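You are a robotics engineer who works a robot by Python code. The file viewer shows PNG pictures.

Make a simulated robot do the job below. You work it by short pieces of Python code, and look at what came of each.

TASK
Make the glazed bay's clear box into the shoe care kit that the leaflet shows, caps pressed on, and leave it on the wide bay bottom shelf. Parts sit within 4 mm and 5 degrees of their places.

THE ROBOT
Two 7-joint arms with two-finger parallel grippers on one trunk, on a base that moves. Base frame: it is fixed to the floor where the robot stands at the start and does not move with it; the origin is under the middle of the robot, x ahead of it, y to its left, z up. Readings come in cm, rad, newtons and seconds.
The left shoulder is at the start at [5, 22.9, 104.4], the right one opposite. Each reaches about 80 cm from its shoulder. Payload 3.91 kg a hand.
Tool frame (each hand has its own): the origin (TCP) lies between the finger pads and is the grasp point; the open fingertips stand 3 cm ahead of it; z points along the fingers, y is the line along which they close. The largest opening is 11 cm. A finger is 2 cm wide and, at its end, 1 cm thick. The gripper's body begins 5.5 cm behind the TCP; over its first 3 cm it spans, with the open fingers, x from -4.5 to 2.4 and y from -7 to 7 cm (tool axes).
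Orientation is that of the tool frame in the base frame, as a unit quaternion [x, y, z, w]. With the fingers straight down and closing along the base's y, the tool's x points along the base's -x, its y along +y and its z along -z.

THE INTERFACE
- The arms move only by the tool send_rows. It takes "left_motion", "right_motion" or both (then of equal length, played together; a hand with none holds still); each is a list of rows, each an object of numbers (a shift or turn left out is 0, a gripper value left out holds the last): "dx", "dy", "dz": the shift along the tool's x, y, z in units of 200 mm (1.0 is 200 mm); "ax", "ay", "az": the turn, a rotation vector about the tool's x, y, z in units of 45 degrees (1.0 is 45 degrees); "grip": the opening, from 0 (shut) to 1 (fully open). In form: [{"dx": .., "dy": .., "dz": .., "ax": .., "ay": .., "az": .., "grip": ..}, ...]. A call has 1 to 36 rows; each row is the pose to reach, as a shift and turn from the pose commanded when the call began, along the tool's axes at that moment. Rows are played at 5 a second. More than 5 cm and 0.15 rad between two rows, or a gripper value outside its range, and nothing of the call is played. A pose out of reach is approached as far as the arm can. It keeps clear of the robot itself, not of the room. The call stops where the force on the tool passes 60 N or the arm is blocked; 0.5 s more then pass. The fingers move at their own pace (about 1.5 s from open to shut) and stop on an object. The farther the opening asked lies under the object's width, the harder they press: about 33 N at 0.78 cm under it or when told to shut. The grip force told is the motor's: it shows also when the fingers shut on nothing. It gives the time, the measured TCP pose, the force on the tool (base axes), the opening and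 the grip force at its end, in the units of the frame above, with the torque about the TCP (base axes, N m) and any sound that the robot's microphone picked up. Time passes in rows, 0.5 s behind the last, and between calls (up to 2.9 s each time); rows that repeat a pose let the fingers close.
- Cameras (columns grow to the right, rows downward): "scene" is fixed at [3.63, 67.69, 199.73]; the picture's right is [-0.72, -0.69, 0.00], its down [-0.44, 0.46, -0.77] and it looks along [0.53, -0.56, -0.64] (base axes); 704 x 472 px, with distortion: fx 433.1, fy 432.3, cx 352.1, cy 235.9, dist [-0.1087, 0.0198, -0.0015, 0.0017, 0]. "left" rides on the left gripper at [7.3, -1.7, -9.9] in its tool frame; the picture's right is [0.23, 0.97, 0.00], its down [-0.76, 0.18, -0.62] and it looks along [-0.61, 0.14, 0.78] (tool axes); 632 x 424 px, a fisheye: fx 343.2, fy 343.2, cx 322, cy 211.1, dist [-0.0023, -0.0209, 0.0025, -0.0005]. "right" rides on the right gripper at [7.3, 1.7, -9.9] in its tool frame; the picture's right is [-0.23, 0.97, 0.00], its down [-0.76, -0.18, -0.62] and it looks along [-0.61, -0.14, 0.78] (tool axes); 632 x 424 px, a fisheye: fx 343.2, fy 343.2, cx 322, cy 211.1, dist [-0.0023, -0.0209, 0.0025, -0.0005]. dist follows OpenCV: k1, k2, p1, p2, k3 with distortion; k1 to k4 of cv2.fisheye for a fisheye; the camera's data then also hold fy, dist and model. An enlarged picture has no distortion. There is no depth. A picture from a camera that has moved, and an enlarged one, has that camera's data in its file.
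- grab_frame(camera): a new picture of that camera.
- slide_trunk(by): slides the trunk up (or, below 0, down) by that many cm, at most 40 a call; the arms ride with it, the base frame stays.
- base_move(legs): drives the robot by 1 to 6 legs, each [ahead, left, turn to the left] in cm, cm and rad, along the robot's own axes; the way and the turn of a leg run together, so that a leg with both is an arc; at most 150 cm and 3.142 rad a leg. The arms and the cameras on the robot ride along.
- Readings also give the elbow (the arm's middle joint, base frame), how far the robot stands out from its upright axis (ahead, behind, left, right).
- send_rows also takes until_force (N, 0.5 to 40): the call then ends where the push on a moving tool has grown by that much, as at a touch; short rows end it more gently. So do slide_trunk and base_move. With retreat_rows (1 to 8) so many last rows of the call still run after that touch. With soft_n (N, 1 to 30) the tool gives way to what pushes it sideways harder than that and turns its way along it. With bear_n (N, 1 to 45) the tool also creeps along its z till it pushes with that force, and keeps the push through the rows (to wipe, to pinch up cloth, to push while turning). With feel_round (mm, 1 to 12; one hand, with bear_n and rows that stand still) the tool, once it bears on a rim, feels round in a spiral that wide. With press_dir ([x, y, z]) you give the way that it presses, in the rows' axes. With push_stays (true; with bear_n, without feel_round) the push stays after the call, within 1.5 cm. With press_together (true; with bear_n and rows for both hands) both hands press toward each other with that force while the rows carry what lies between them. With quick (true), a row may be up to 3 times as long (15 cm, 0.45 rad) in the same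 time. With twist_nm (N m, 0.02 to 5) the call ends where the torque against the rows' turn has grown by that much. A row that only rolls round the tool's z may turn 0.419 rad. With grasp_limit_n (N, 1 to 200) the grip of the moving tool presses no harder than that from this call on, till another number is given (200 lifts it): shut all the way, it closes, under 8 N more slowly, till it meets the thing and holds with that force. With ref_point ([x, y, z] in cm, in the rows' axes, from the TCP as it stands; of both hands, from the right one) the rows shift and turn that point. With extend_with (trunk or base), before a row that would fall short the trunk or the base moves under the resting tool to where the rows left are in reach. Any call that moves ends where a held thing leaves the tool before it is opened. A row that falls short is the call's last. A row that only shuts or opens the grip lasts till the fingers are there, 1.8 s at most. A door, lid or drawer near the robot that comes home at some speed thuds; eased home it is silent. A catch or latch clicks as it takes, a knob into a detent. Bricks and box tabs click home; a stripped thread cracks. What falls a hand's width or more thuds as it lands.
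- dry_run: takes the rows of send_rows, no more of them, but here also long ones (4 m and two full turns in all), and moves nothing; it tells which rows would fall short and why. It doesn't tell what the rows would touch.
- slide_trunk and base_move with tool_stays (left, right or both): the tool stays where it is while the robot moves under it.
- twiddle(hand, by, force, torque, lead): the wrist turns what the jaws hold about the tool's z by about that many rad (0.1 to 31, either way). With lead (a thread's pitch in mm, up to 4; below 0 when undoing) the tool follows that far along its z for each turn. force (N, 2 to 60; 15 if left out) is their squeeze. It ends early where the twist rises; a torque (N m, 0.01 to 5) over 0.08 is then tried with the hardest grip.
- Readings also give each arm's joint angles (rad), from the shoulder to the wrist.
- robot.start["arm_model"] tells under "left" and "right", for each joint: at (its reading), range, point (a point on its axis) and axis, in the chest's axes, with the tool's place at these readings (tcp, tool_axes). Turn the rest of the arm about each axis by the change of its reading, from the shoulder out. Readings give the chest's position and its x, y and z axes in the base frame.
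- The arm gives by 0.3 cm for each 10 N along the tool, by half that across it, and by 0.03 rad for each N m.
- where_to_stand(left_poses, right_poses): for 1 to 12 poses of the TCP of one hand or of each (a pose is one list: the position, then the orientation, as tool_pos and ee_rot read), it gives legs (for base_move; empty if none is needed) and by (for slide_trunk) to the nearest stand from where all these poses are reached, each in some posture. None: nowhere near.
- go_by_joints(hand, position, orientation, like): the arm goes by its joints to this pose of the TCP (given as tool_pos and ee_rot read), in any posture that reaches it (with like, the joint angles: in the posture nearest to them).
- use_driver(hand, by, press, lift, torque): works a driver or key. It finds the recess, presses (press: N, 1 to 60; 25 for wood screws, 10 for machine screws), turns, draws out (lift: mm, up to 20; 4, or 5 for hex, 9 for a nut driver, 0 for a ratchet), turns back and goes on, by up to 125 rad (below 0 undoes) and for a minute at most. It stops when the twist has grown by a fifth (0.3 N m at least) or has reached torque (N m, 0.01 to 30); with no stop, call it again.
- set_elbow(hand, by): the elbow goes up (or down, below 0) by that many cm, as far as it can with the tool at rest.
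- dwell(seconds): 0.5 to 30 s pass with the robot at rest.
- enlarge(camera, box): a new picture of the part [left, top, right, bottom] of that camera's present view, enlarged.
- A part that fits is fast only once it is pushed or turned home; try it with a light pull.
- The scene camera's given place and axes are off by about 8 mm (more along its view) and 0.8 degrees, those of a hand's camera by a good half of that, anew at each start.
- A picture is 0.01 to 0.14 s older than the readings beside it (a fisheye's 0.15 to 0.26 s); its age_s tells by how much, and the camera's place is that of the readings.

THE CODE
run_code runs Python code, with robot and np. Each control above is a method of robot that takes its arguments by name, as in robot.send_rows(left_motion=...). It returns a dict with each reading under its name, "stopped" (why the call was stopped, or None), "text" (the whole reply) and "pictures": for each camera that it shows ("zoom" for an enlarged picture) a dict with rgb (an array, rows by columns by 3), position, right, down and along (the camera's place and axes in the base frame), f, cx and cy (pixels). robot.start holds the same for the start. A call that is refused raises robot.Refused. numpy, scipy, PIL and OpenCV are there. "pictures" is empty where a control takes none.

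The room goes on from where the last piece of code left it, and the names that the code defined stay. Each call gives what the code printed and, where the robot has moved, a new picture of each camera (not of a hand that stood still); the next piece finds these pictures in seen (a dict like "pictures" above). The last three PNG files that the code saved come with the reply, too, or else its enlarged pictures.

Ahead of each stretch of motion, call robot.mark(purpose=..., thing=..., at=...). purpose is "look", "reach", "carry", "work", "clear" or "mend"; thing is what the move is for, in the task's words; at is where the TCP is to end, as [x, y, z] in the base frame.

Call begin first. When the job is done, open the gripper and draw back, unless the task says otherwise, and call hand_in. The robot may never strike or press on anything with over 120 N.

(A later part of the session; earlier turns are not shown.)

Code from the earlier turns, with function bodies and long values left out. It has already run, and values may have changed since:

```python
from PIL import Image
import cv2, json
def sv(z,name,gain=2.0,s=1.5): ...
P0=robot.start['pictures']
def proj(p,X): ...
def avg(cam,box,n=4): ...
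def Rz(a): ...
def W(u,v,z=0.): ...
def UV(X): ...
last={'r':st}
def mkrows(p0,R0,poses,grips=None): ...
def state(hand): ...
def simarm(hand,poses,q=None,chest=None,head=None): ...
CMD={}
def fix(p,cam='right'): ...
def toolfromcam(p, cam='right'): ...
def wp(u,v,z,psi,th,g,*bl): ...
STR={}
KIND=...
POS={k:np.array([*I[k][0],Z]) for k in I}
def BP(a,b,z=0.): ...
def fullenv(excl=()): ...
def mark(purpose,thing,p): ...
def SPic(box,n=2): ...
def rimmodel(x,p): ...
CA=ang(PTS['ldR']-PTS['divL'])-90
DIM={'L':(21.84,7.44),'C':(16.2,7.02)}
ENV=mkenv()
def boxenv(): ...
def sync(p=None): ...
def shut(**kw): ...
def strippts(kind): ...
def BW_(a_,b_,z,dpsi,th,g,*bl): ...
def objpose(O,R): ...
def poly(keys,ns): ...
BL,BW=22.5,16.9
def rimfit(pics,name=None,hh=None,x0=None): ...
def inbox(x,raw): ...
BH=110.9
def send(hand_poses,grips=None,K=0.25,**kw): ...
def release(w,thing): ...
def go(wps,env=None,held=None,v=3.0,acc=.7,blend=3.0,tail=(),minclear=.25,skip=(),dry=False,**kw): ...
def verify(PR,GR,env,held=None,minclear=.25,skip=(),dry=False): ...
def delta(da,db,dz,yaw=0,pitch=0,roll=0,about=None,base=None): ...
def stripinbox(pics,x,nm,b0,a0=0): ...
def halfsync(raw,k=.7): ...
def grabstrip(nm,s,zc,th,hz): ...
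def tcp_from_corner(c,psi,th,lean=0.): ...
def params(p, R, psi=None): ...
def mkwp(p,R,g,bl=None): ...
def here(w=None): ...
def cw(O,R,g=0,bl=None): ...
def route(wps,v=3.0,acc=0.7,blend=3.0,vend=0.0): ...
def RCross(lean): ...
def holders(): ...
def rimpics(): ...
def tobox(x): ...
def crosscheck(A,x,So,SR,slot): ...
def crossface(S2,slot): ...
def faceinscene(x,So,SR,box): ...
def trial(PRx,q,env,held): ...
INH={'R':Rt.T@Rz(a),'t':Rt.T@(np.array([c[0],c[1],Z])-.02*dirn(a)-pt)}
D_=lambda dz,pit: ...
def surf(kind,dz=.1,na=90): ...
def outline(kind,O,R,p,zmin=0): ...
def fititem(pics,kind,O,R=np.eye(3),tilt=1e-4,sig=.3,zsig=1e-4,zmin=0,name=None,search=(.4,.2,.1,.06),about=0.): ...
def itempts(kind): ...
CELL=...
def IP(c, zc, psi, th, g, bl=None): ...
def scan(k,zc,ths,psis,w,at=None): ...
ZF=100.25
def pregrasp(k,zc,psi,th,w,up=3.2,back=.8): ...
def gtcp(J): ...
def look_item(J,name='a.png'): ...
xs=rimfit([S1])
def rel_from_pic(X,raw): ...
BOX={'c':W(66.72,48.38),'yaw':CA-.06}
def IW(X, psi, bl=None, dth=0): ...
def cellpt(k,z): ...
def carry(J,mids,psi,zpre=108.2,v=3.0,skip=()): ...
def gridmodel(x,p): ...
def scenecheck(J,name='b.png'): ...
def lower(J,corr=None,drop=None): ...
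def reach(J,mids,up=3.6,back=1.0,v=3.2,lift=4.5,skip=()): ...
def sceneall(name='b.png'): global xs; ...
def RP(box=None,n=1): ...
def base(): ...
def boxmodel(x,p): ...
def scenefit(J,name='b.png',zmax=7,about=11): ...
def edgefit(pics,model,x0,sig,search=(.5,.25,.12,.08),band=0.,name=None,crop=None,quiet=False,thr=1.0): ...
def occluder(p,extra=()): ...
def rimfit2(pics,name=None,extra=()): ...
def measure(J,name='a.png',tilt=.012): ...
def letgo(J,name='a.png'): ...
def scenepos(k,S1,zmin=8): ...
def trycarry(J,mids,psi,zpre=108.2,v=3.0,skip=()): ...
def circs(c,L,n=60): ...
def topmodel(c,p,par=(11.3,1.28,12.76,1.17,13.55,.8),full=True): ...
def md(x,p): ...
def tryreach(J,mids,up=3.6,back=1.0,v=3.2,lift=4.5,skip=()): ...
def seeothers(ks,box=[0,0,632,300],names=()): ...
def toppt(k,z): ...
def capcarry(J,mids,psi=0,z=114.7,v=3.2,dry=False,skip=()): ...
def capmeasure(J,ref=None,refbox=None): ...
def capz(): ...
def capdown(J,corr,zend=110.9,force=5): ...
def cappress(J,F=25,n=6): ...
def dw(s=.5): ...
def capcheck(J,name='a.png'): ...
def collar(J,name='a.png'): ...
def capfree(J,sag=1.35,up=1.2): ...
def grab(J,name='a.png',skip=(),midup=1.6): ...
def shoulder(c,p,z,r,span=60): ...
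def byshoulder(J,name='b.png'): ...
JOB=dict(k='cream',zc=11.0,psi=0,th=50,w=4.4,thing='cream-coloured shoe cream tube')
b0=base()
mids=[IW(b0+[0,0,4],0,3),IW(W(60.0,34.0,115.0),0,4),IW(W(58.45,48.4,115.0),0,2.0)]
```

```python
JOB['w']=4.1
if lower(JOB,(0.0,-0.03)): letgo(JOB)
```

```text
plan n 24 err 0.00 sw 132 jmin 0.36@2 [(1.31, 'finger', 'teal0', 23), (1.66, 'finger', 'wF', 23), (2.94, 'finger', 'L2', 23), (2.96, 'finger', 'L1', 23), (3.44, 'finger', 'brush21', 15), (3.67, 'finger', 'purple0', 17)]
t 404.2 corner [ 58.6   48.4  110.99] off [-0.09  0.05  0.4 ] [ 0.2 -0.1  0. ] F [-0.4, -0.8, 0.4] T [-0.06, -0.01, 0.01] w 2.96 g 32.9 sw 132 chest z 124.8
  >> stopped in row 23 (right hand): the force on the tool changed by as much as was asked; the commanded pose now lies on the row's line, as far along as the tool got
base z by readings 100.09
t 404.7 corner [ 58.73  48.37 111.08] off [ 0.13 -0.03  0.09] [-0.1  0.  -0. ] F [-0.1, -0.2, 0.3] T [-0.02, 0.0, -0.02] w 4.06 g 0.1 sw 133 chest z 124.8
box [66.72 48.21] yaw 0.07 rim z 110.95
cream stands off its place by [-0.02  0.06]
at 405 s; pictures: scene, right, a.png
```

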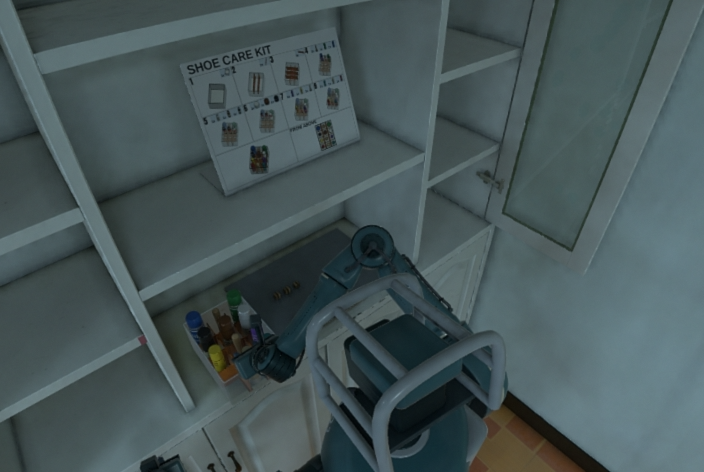

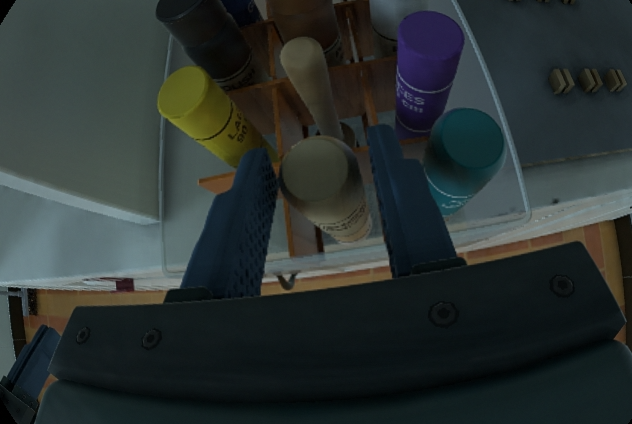

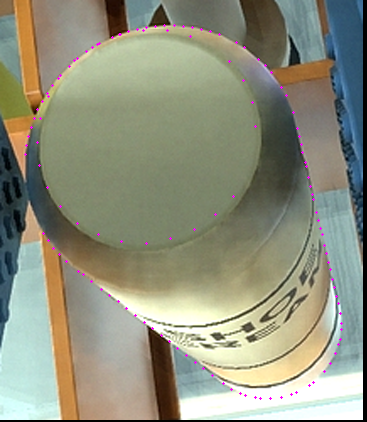

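```python
JOB=dict(k='red',zc=11.2,psi=0,th=50,w=4.4,thing='red shoe cream tube')
reach(JOB,[wp(59,38,115.7,0,50,4.3,5)],up=3.6,back=.8,v=3.7,lift=4.7);
```

```text
plan n 20 err 0.00 sw 109 jmin 0.16@3 [(0.36, 'finger', 'cream0', 0), (1.07, 'finger', 'teal0', 0), (1.51, 'finger', 'red0', 17), (2.05, 'finger', 'wF', 0), (3.45, 'finger', 'purple0', 0), (3.5, 'finger', 'yellow0', 0)]
t 409.0 corner [ 65.63  13.62 115.63] off [-0.11  0.01  0.12] [-0.5 -0.1  0.3] F [0.8, -0.4, -0.2] T [-0.03, -0.03, 0.0] w 4.37 g 0.0 sw 102 chest z 124.75
red seen at [ 66.65  13.57 100.71] moved from map [ 0.27 -0.04  0.  ] pic-cmd [0.06 0.09 0.27]
at 409 s; pictures: scene, right, a.png
```

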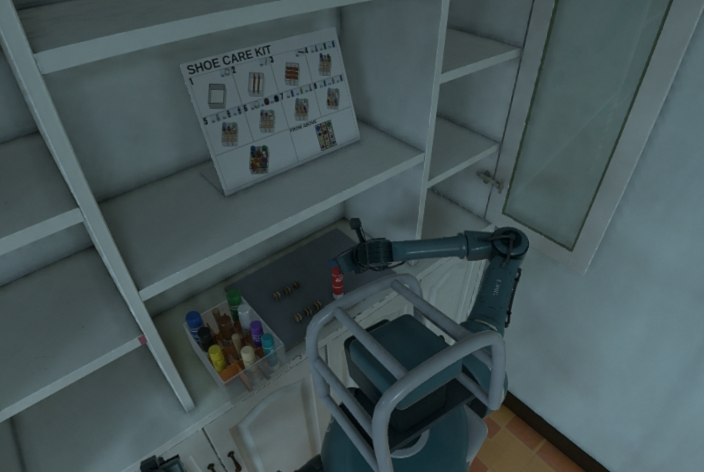

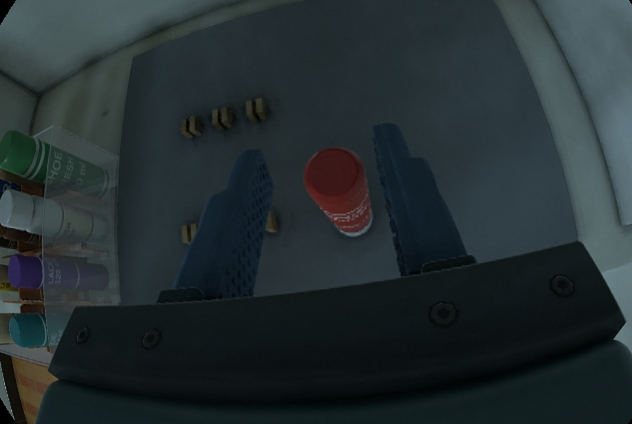

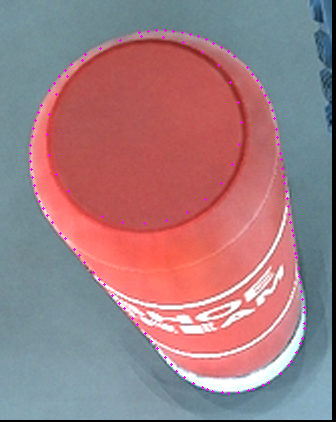

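```python
print(xs)
S1=sceneall()
for k in CELL:
    if k!='red':
        try: print(k,scenepos(k,S1))
        except Exception as e: print(k,'err',e)
sv(SPic([170,280,300,400],3),'a.png',2.2,1.3)
```

```text
[ 71.493  40.91   -6.112  22.5    16.9   110.921]
box [66.79 48.22] yaw 0.02 rim z 110.92
blue by scene off [0.02 0.18]
blue None
brush1 by scene off [-0.05  0.01]
brush1 None
green by scene off [-0.07 -0.06]
green None
black by scene off [0.05 0.07]
black None
brown by scene off [ 0.19 -0.04]
brown None
white by scene off [ 0.19 -0.  ]
white None
yellow by scene off [-0.08  0.23]
yellow None
brush2 by scene off [0.05 0.06]
brush2 None
purple by scene off [-0.    0.03]
purple None
cream by scene off [-0.15  0.08]
cream None
teal by scene off [0.05 0.01]
teal None
at 409 s; pictures: b.png, a.png
```

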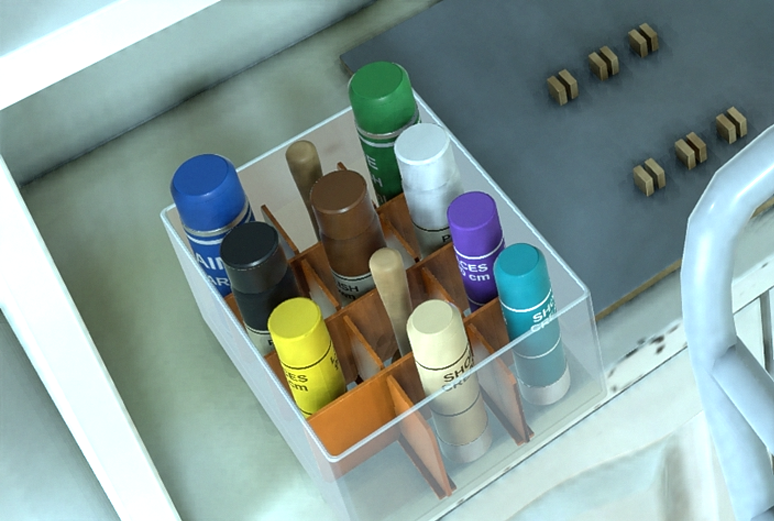

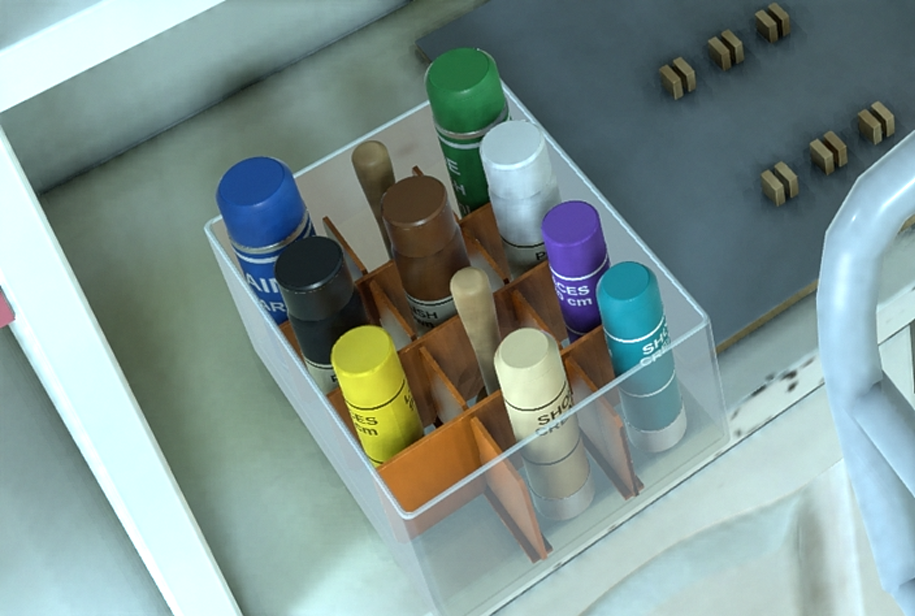

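```python
HELD=grab(JOB)
b0=base()
mids=[IW(b0+[0,0,4],0,3),IW(W(61.5,22,111.0),0,5),IW(W(59.3,35,115.0),0,5),IW(W(58.45,54.15,115.0),0,2.0)]
carry(JOB,mids,0,v=3.5); measure(JOB); scenefit(JOB)
```

```text
plan n 7 err 0.00 sw 104 jmin 0.36@3 [(0.56, 'finger', 'red0', 2), (5.72, 'body', 'red0', 6), (11.88, 'fore', 'upper', 1)]
t 411.3 corner [ 66.78  13.45 111.92] off [ 0.06 -0.04  0.15] [-0.2  0.3  0.3] F [-0.1, 0.4, 0.2] T [-0.03, -0.01, 0.0] w 2.99 g 32.9 sw 102 chest z 124.78
in hand: axis off centre 0.00, behind corner 0.41, base below corner 11.19
plan n 25 err 0.00 sw 130 jmin 0.27@2 [(0.95, 'held', 'wL', 21), (1.14, 'held', 'C1', 24), (1.27, 'held', 'wF', 21), (1.41, 'held', 'L1', 24), (1.45, 'held', 'cream0', 14), (1.45, 'held', 'teal0', 12)]
t 416.6 corner [ 58.93  54.12 119.33] off [ 0.04 -0.09 -0.07] [ 0.2 -0.2  0.2] F [-0.1, 0.8, -1.7] T [-0.01, 0.02, -0.01] w 2.99 g 32.9 sw 130 chest z 124.77
box [66.7  48.31] yaw -0.21 rim z 110.90
by hand [ 0.17 -0.12] (as gripped [ 0.3  -0.08] ) z 108.32 lean deg [0. 0.]
by readings [ 0.05 -0.02] by scene [0.12 0.06] lean [-0.  0.]
at 417 s; pictures: scene, right, a.png, b.png
```

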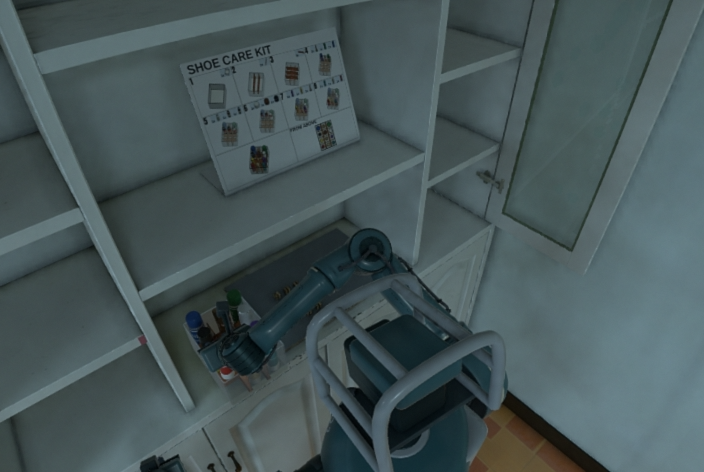

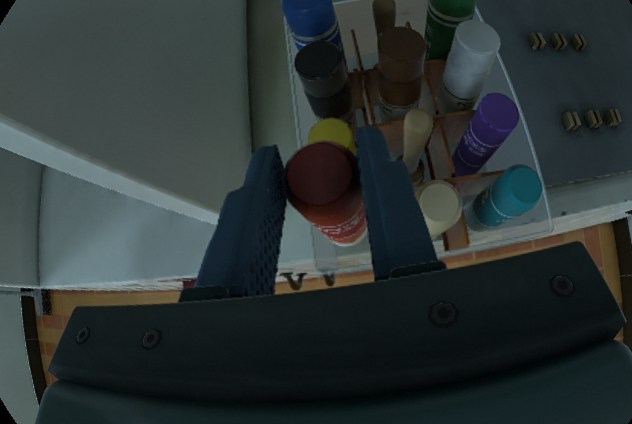

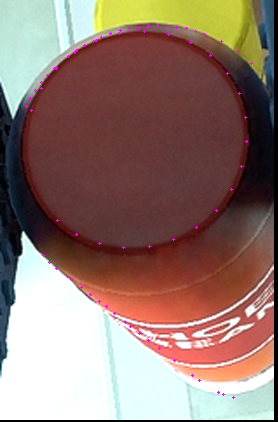

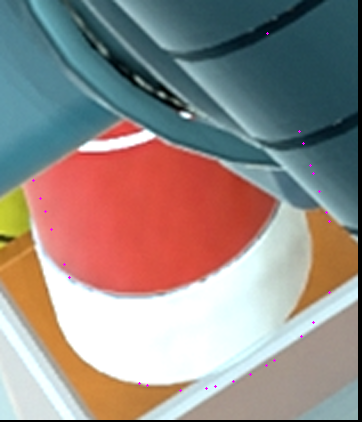

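```python
def scenefit2(J,start,name='b.png',zmax=3.0):
    k=J['k']; Os,Rs=tobox(xs); O=Os+Rs@[*(np.array(CELL[k])+start),J['qd'][2]]+[0,0,111-xs[5]]
    uv=proj(fix(P0['scene'],'scene'),O+[0,0,4]); Sx=SPic([int(uv[0]-40),int(uv[1]-27),int(uv[0]+40),int(uv[1]+27)],3)
    P,T=outline(KIND[k],O,np.eye(3),Sx); m=P[:,2]<zmax; P,T=P[m],T[m]
    x=edgefit([Sx],lambda x,p:(P+O+[x[0],x[1],0],T),np.zeros(2),[.3,.3],search=(.12,.08,.05),quiet=True,name=name); q=(O+[x[0],x[1],0]-Os)@Rs; print('scene',(q[:2]-CELL[k]).round(2))
scenefit2(JOB,[.3,.1]); scenefit2(JOB,[.4,.0],'c.png'); print(JOB['qd'])
```

```text
scene [0.31 0.16]
scene [0.36 0.01]
[ -8.209   5.769 108.159]
at 417 s; pictures: b.png, c.png
```

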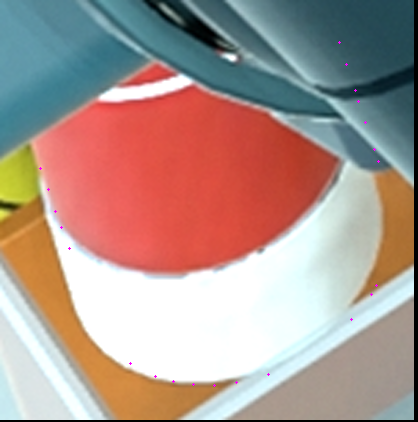

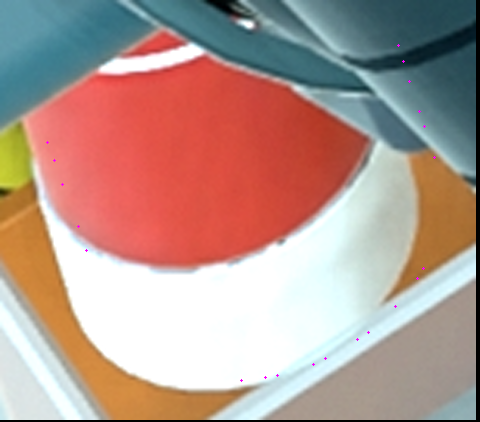

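```python
scenefit2(JOB,[.45,.3])
G=RP([250,110,410,270],3); pt,Rt=toolfromcam(G['raw']); Oh,Rh=tobox(JOB['x'])
for t0 in(0,):
    O,Ro=fititem([G],'cream',pt+Rt@INH['t'],Rt@INH['R'],tilt=.04,sig=.15,zsig=.1,search=(.3,.15,.08,.05),name='a.png',about=12); q=(O-Oh)@Rh
    print((q[:2]-CELL['red']).round(2),q[2].round(2),np.degrees((Ro[:,2]@Rh)[:2]).round(1))
sv(G,'c.png',2.0,1.2)
```

```text
scene [0.42 0.26]
[0.35 0.32] 108.33 [-0.7 -1.9]
at 417 s; pictures: b.png, a.png, c.png
```

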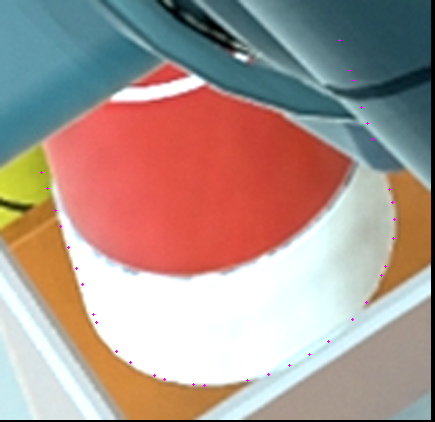

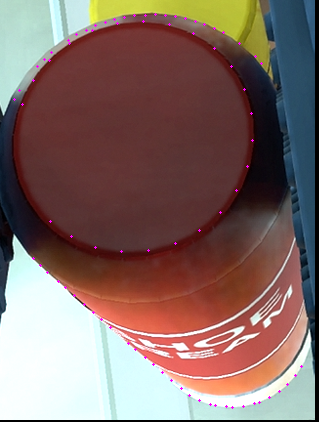

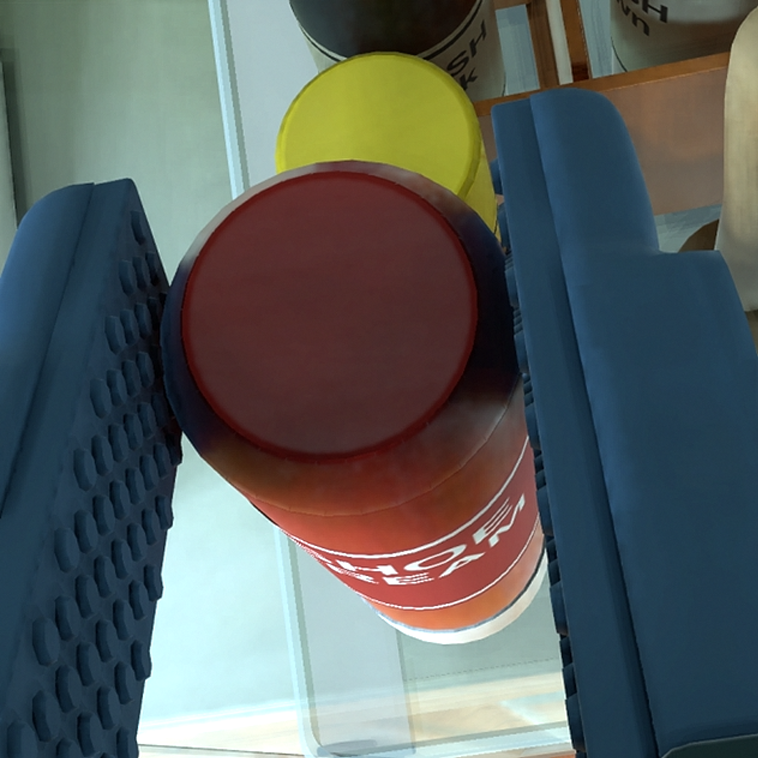

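```python
ab=base(); d=(base()[2]+108.33)/2-ZF; n=int(np.ceil((d-1.3)/.5)); kw=dict(roll=-1.5,pitch=0,about=ab); off=(-.29,-.27)
PR=poly([delta(*off,-.7,**kw),delta(*off,-(d-.6),**kw),delta(*off,-(d+.6),**kw)],[2,n,8])
print(UV(PR[-1][0]-CMD['right'][0]).round(2))
verify(PR,None,fullenv(('red',)),None,minclear=-1)
r=send(PR,until_force=3); z=(state('right')[0]+state('right')[1]@INH['t'])[2]; print('base z',z)
JOB['w']=4.1
if r['stopped'] and abs(z-ZF)<.4: letgo(JOB)
```

```text
[-0.29  0.09 -8.61]
plan n 24 err 0.00 sw 130 jmin 0.20@2 [(0.01, 'finger', 'wL', 21), (1.38, 'finger', 'cream0', 23), (1.69, 'finger', 'wF', 23), (2.76, 'finger', 'yellow0', 18), (3.21, 'finger', 'L1', 23), (3.88, 'finger', 'C1', 23)]
t 421.8 corner [ 58.58  54.24 111.33] off [-0.01  0.04  0.57] [0.1 0.1 0.1] F [-0.1, -0.8, 0.2] T [-0.02, 0.0, 0.01] w 2.99 g 32.6 sw 131 chest z 124.77
  >> stopped in row 24 (right hand): the force on the tool changed by as much as was asked; the commanded pose now lies on the row's line, as far along as the tool got
base z 100.14265698568265
t 422.4 corner [ 58.58  54.24 111.33] off [0. 0. 0.] [0. 0. 0.] F [-0.1, 0.6, 0.1] T [0.03, -0.02, 0.0] w 4.09 g 0.1 sw 131 chest z 124.77
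box [66.71 48.38] yaw 0.02 rim z 110.89
red stands off its place by [-0.09  0.11]
at 422 s; pictures: scene, right, a.png
```

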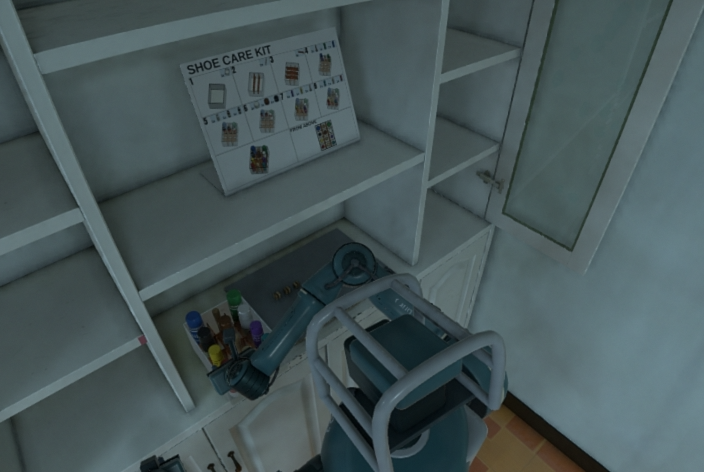

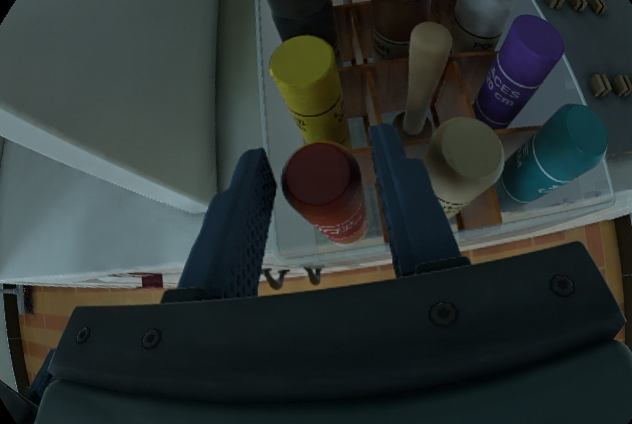

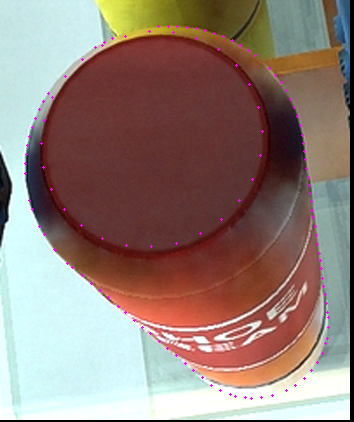

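```python
for k,v in STR.items():
    c=np.array([v[0][0],v[0][1],0.]); print(k,((c-BP(0,0,0))@Rz(BOX['yaw']))[:2].round(2))
print(DIM)
Zs=robot.enlarge(camera='scene',box=[300,112,350,160])
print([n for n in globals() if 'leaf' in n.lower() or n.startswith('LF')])
```

```text
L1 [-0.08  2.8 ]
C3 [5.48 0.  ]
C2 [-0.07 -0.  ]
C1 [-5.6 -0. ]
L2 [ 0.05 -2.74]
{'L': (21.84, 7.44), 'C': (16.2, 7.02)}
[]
at 422 s; pictures: 926_zoom.png
```

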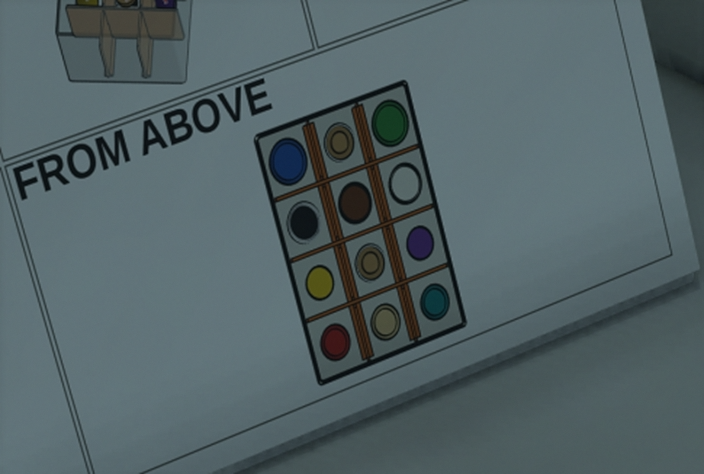

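```python
Hm=cv2.getPerspectiveTransform(np.float32([[256,136],[406.5,81],[466,323.5],[320,384]]),np.float32([[11.19,8.39],[11.19,-8.39],[-11.19,-8.39],[-11.19,8.39]]))
for k,p in dict(blue=(288.5,161.5),green=(390,123),black=(303,222),white=(405,183.5),yellow=(319.5,282.5),purple=(420,242.5),red=(335.5,342.5),teal=(435,301.5),brown=(355,202.5)).items():
    print(k,cv2.perspectiveTransform(np.float32([[p]]),Hm)[0,0].round(2))
c0=here(); uf=UV(BOX['c'])[0]-11.25; vb=48.33
pre=wp(uf-1.29-1.0,vb,102.8,0,50,9.0)
wps=[c0,wp(56.0,54.2,112.5,0,50,4.1,1.5),wp(51.8,52.5,112.3,0,50,5.0,3),wp(51.8,vb,105,0,50,9.0,2.5),pre]
PR,GR=go(wps,fullenv(),v=2.8,dry=True)
sim=simarm('right',PR); print(sim[-1][0].round(2),UV(sim[-1][1][5]),UV(sim[-1][1][3]))
r=robot.dry_run(right_motion=mkrows(*CMD['right'],PR,GR)); print(r['text'][-500:])
```

```text
blue [8.15 5.8 ]
green [ 8.21 -5.58]
black [2.75 5.9 ]
white [ 2.69 -5.58]
yellow [-2.76  5.8 ]
purple [-2.75 -5.62]
red [-8.27  5.74]
teal [-8.24 -5.67]
brown [2.71 0.1 ]
plan n 13 err 0.00 sw 132 jmin 0.20@2 [(0.34, 'finger', 'wL', 0), (0.39, 'finger', 'red0', 0), (0.86, 'finger', 'wF', 12), (1.06, 'finger', 'cream0', 2), (1.94, 'finger', 'L1', 12), (2.15, 'finger', 'L2', 12)]
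[ 2.04 -0.18 -2.11  2.03 -2.14  1.37  2.38] [ 36.965  48.327 117.702] [ 44.511  26.993 137.513]
every row is in reach
at 422 s; pictures: scene
```

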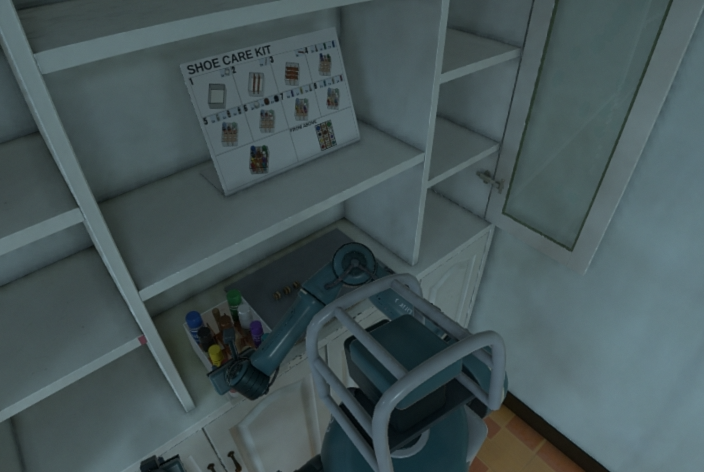

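```python
Lp=avg('scene',[312,117,337,155],6); im=Lp['rgb'].astype(float); print(im.shape)
Zs0=Zs['pictures']['zoom'] if 'zoom' in Zs['pictures'] else list(Zs['pictures'].values())[0]
def ray(p,uv): return p['along']+ (uv[0]-p['cx'])/p['f']*np.array(p['right'])+(uv[1]-p['cy'])/p['f']*np.array(p['down'])
def topix(p,d): z=d@np.array(p['along']); return np.array([p['cx']+p['f']*(d@np.array(p['right']))/z,p['cy']+p['f']*(d@np.array(p['down']))/z])
cor=np.float32([topix(Lp,ray({k:np.array(v) if k in('along','right','down') else v for k,v in Zs0.items()},q)) for q in [[256,136],[406.5,81],[466,323.5],[320,384]]]); print(cor)
Sc=40; dst=np.float32([[-8.39,-11.19],[8.39,-11.19],[8.39,11.19],[-8.39,11.19]])*Sc+[400,520]
Hh=cv2.getPerspectiveTransform(cor,np.float32(dst)); Rr=cv2.warpPerspective(im.astype(np.float32),Hh,(800,1040),flags=cv2.INTER_CUBIC)
Image.fromarray(np.clip(Rr*2.6,0,255).astype(np.uint8)).save('a.png')
```

```text
(474, 704, 3)
[[235.406 108.472]
 [426.257  38.722]
 [501.703 346.236]
 [316.558 422.959]]
at 422 s; pictures: a.png
```

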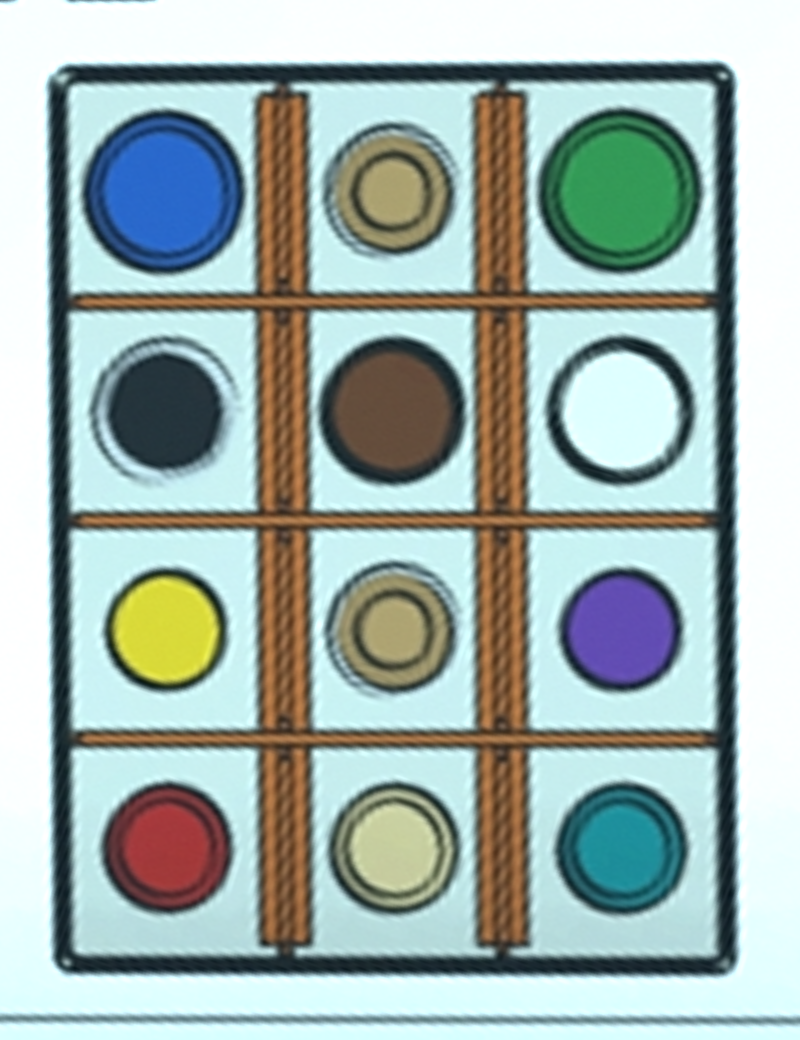

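```python
mark("reach","clear box (to slide it fully onto the wide bay bottom shelf)",tcp_from_corner(pre[:3],pre[3],pre[4])[0])
go(wps,fullenv(),v=2.8,minclear=.15)
G=RP(); sv(G,'a.png',2.2,1.6)
```

```text
plan n 13 err 0.00 sw 132 jmin 0.20@2 [(0.34, 'finger', 'wL', 0), (0.39, 'finger', 'red0', 0), (0.86, 'finger', 'wF', 12), (1.06, 'finger', 'cream0', 2), (1.94, 'finger', 'L1', 12), (2.15, 'finger', 'L2', 12)]
t 425.6 corner [ 53.16  48.13 102.79] off [-0.03 -0.19 -0.01] [-0.1 -0.2 -0.2] F [0.7, -0.3, 0.6] T [-0.03, 0.0, -0.03] w 8.96 g 0.1 sw 132 chest z 124.79
at 426 s; pictures: scene, right, a.png
```

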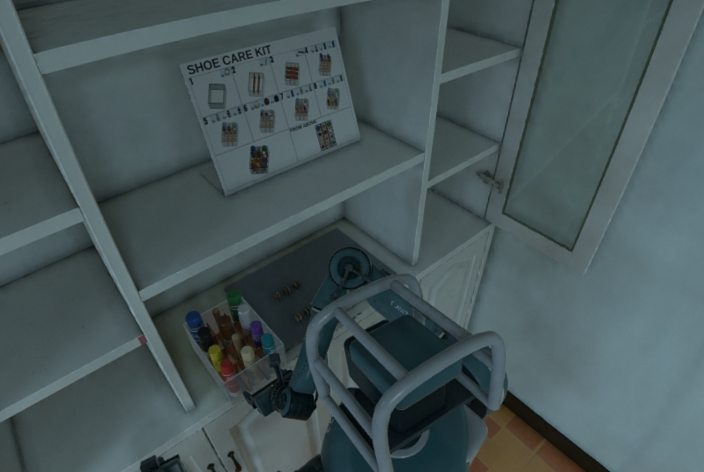

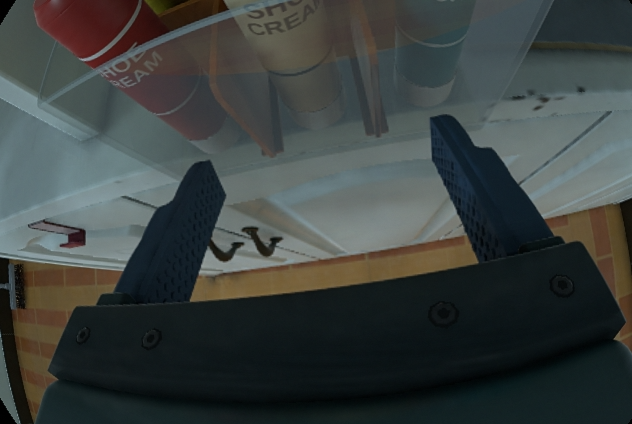

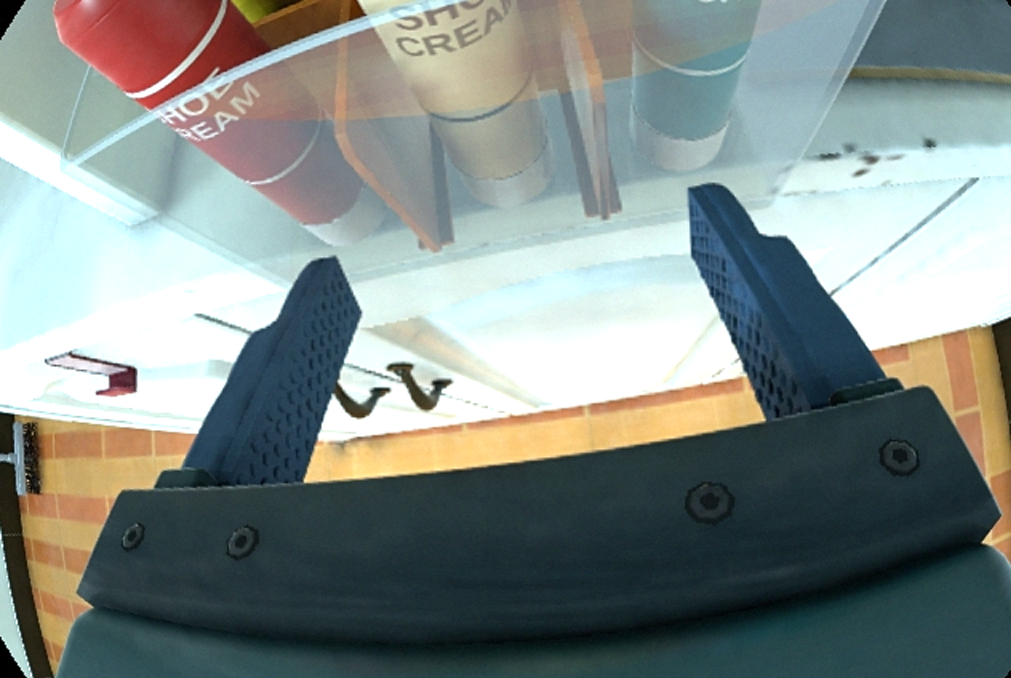

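```python
S1=sceneall()
for k in CELL: scenepos(k,S1)
steps=np.r_[[.12,.2,.22,.2,.18,.18,.18,.2,.26],[.33]*18,[.28,.22,.16,.1,.06]]; s=np.cumsum(steps); print(len(s),s[-1])
PR=[delta(a,.05*a/s[-1],0) for a in s]
verify(PR,[9.0]*len(PR),ENV,None,minclear=.3)
mark("work","clear box (slide it fully onto the wide bay bottom shelf)",PR[-1][0])
r=send(PR,until_force=20)
```

```text
box [66.78 48.22] yaw 0.03 rim z 110.93
blue by scene off [0.03 0.17]
brush1 by scene off [-0.05  0.01]
green by scene off [-0.07 -0.06]
black by scene off [0.06 0.07]
brown by scene off [ 0.18 -0.04]
white by scene off [0.19 0.  ]
yellow by scene off [-0.08  0.23]
brush2 by scene off [0.05 0.06]
purple by scene off [-0.    0.03]
red by scene off [-0.28  0.14]
cream by scene off [-0.14  0.08]
teal by scene off [0.06 0.01]
32 8.500000000000002
plan n 32 err 0.00 sw 132 jmin 0.22@2 [(2.8, 'finger', 'shelf', 16), (4.45, 'finger', 'mat', 25), (7.31, 'body', 'shelf', 31), (11.66, 'fore', 'upper', 30)]
t 432.3 corner [ 61.47  48.24 103.02] off [-0.21 -0.07  0.22] [-0.2 -0.1 -0.2] F [-5.5, 0.5, 0.9] T [0.0, 0.04, -0.02] w 8.96 g 0.1 sw 133 chest z 124.97
at 432 s; pictures: scene, right, b.png
```

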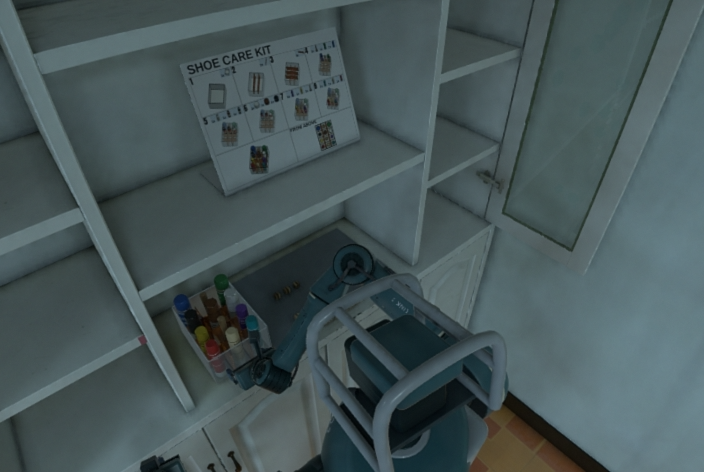

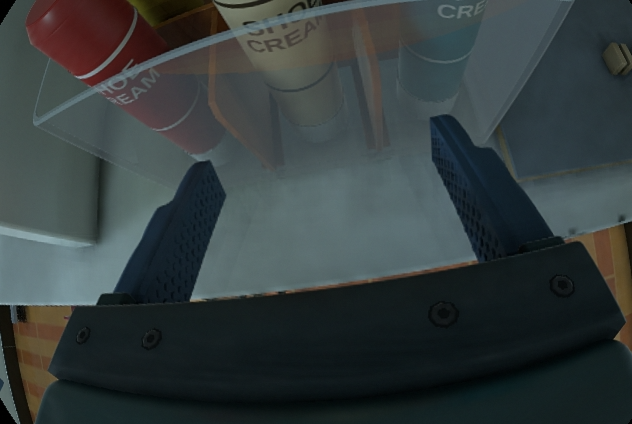

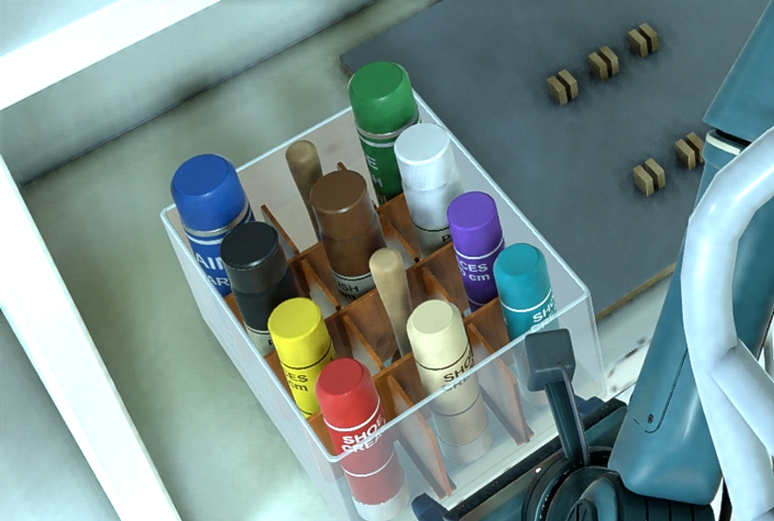

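```python
BOX0=dict(BOX); shift=7.3
BOX['c']=BOX0['c']+W(shift,0,0)
S2=SPic([160,262,290,392],3)
xs=rimfit([S2]); print(xs)
for k in CELL: scenepos(k,S2)
sv(S2,'a.png',2.3,1.4)
```

```text
box [74.29 48.25] yaw -0.30 rim z 110.97
[ 78.967  40.131  -6.364  22.5    16.9   110.972]
blue by scene off [0.03 0.2 ]
brush1 by scene off [-0.03 -0.01]
green by scene off [-0.06 -0.17]
black by scene off [0.08 0.1 ]
brown by scene off [ 0.23 -0.06]
white by scene off [ 0.24 -0.1 ]
yellow by scene off [-0.09  0.22]
brush2 by scene off [0.07 0.04]
purple by scene off [ 0.01 -0.02]
red by scene off [-0.31  0.12]
cream by scene off [-0.13  0.06]
teal by scene off [0.03 0.  ]
at 432 s; pictures: a.png
```

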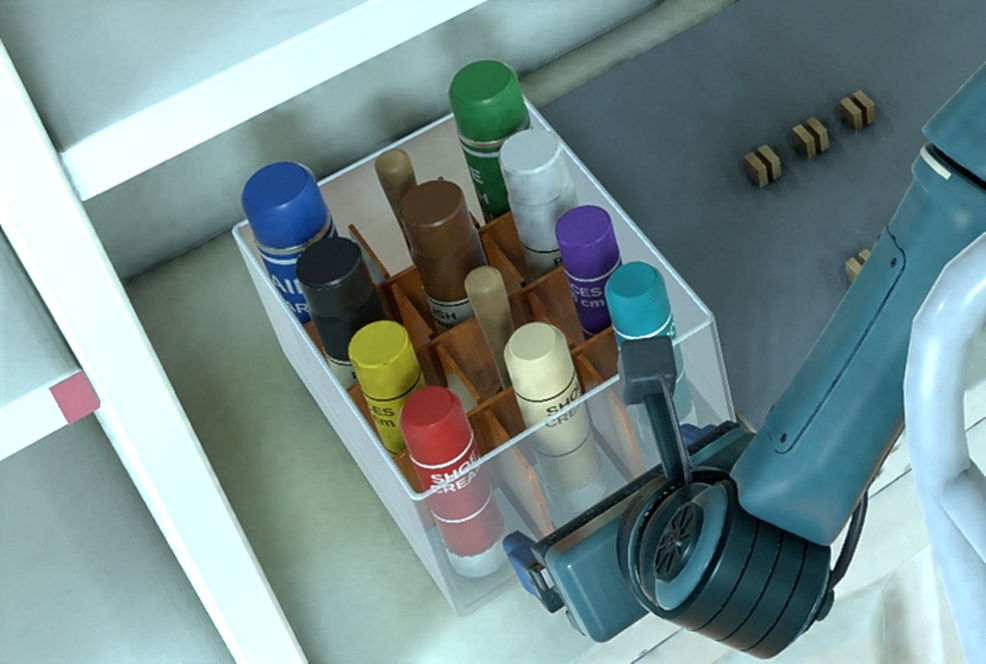

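```python
BOX['c']=BOX0['c']+W(7.5,0.03,0); BOX['yaw']=BOX0['yaw']-.3
for k in CELL: POS[k]=BP(*CELL[k],ZF)
H1=RP([0,0,260,200],3); H2=RP([190,0,430,180],3); H3=RP([380,0,631,190],3)
xh=edgefit([H1,H2,H3],rimmodel,[*BOX['c'][:2],BOX['yaw'],BL,BW,BH],[.4,.3,1,.001,.001,.2],band=.27,search=(.5,.3,.15,.08),name='a.png')
print(UV([xh[0],xh[1],0]),xh[2]-CA,xh[5])
Oh,Rh=tobox(xh)
for k,p,nm in(('red',H1,'b.png'),('cream',H2,'c.png'),('teal',H3,None)):
    O,_=fititem([p],'cream',Oh+Rh@[*CELL[k],ZF],name=nm,search=(.3,.15,.08,.05),zsig=.05); print(k,(((O-Oh)@Rh)-[*CELL[k],ZF]).round(2))
```

```text
fit [ 78.884  40.179  -6.451  22.5    16.9   110.991] n [37, 15, 21]
[74.199 48.286  0.   ] -0.38860385152569066 110.99080546257356
red [-0.21  0.18 -0.07]
cream [-0.01  0.12  0.01]
teal [ 0.06 -0.   -0.05]
at 432 s; pictures: a.png, b.png, c.png
```

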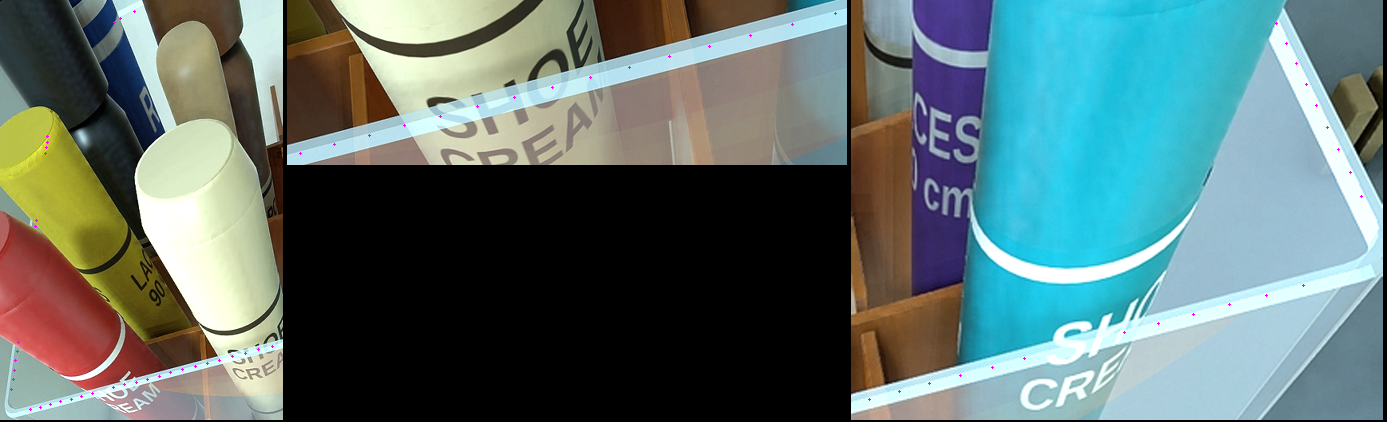

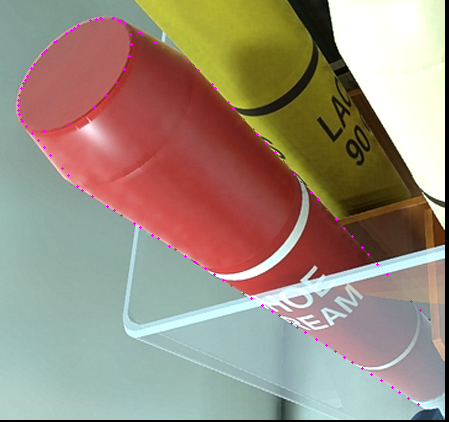

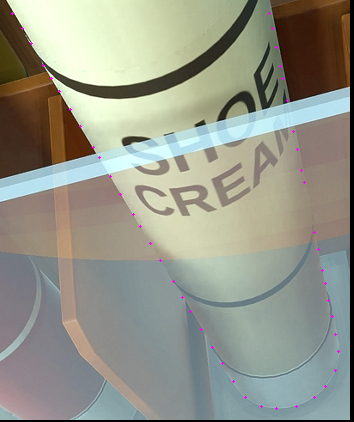

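```python
a=robot.start['pictures']['scene']['rgb']; b=robot.grab_frame(camera='scene')['pictures']['scene']['rgb']
Image.fromarray(np.clip(np.vstack([a,b]).astype(float)*1.8,0,255).astype(np.uint8)).save('a.png')
print(last['r']['left_width'],UV(last['r']['left_tool_pos']))
```

```text
0.46 [ 49.203  77.661 106.27 ]
at 432 s; pictures: a.png
```

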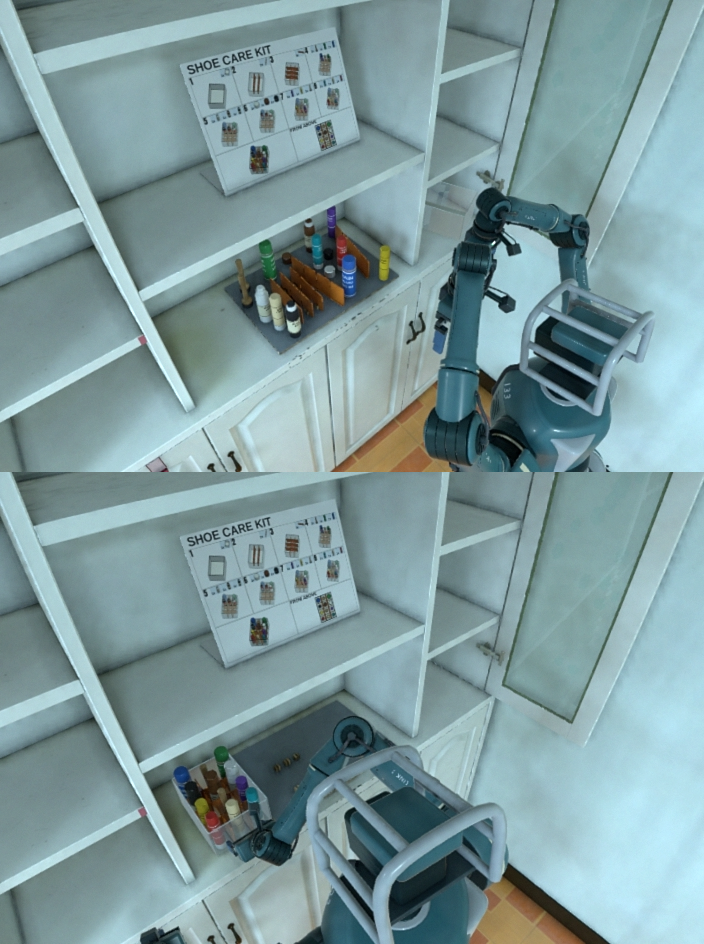

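```python
c0=here(9.0); u0,v0,z0=UV(c0[:3])
wps=[c0,wp(u0-5,v0,z0+.2,0,50,9.0,3),wp(52.0,v0-4,z0+9,0,50,9.0)]
PR,GR=route(wps,v=2.6,acc=.6); verify(PR,GR,ENV,None,minclear=.3)
mark("clear","clear box (finished shoe care kit)",PR[-1][0])
n=len(PR); r=send(PR,GR,left_motion=[{"grip":float(min(.8,.1+.12*i))} for i in range(n)]); print(r['left_width'],r['left_force'])
S2=SPic([160,262,290,392],3); xs=rimfit([S2])
for k in CELL: scenepos(k,S2)
sv(S2,'a.png',2.3,1.4)
sv(RP([130,0,520,200],2),'b.png',2.2,1.3)
```

```text
plan n 12 err 0.00 sw 132 jmin 0.27@2 [(2.8, 'finger', 'shelf', 0), (4.45, 'finger', 'mat', 0), (7.41, 'body', 'shelf', 0), (11.69, 'fore', 'upper', 0)]
t 434.9 corner [ 52.11  44.34 111.89] off [0.09 0.03 0.09] [-0.1 -0.2 -0.2] F [0.2, -0.2, 0.8] T [0.0, 0.02, 0.0] w 8.96 g 0.0 sw 134 chest z 125.01
8.83 [0.2, -0.2, 0.4]
box [74.34 48.24] yaw -0.31 rim z 110.95
blue by scene off [0.01 0.21]
brush1 by scene off [-0.06 -0.  ]
green by scene off [-0.08 -0.17]
black by scene off [0.05 0.11]
brown by scene off [ 0.2  -0.05]
white by scene off [ 0.21 -0.1 ]
yellow by scene off [-0.11  0.23]
brush2 by scene off [0.05 0.05]
purple by scene off [-0.03 -0.01]
red by scene off [-0.34  0.13]
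cream by scene off [-0.15  0.07]
teal by scene off [0.01 0.  ]
at 435 s; pictures: scene, right, left, a.png, b.png
```

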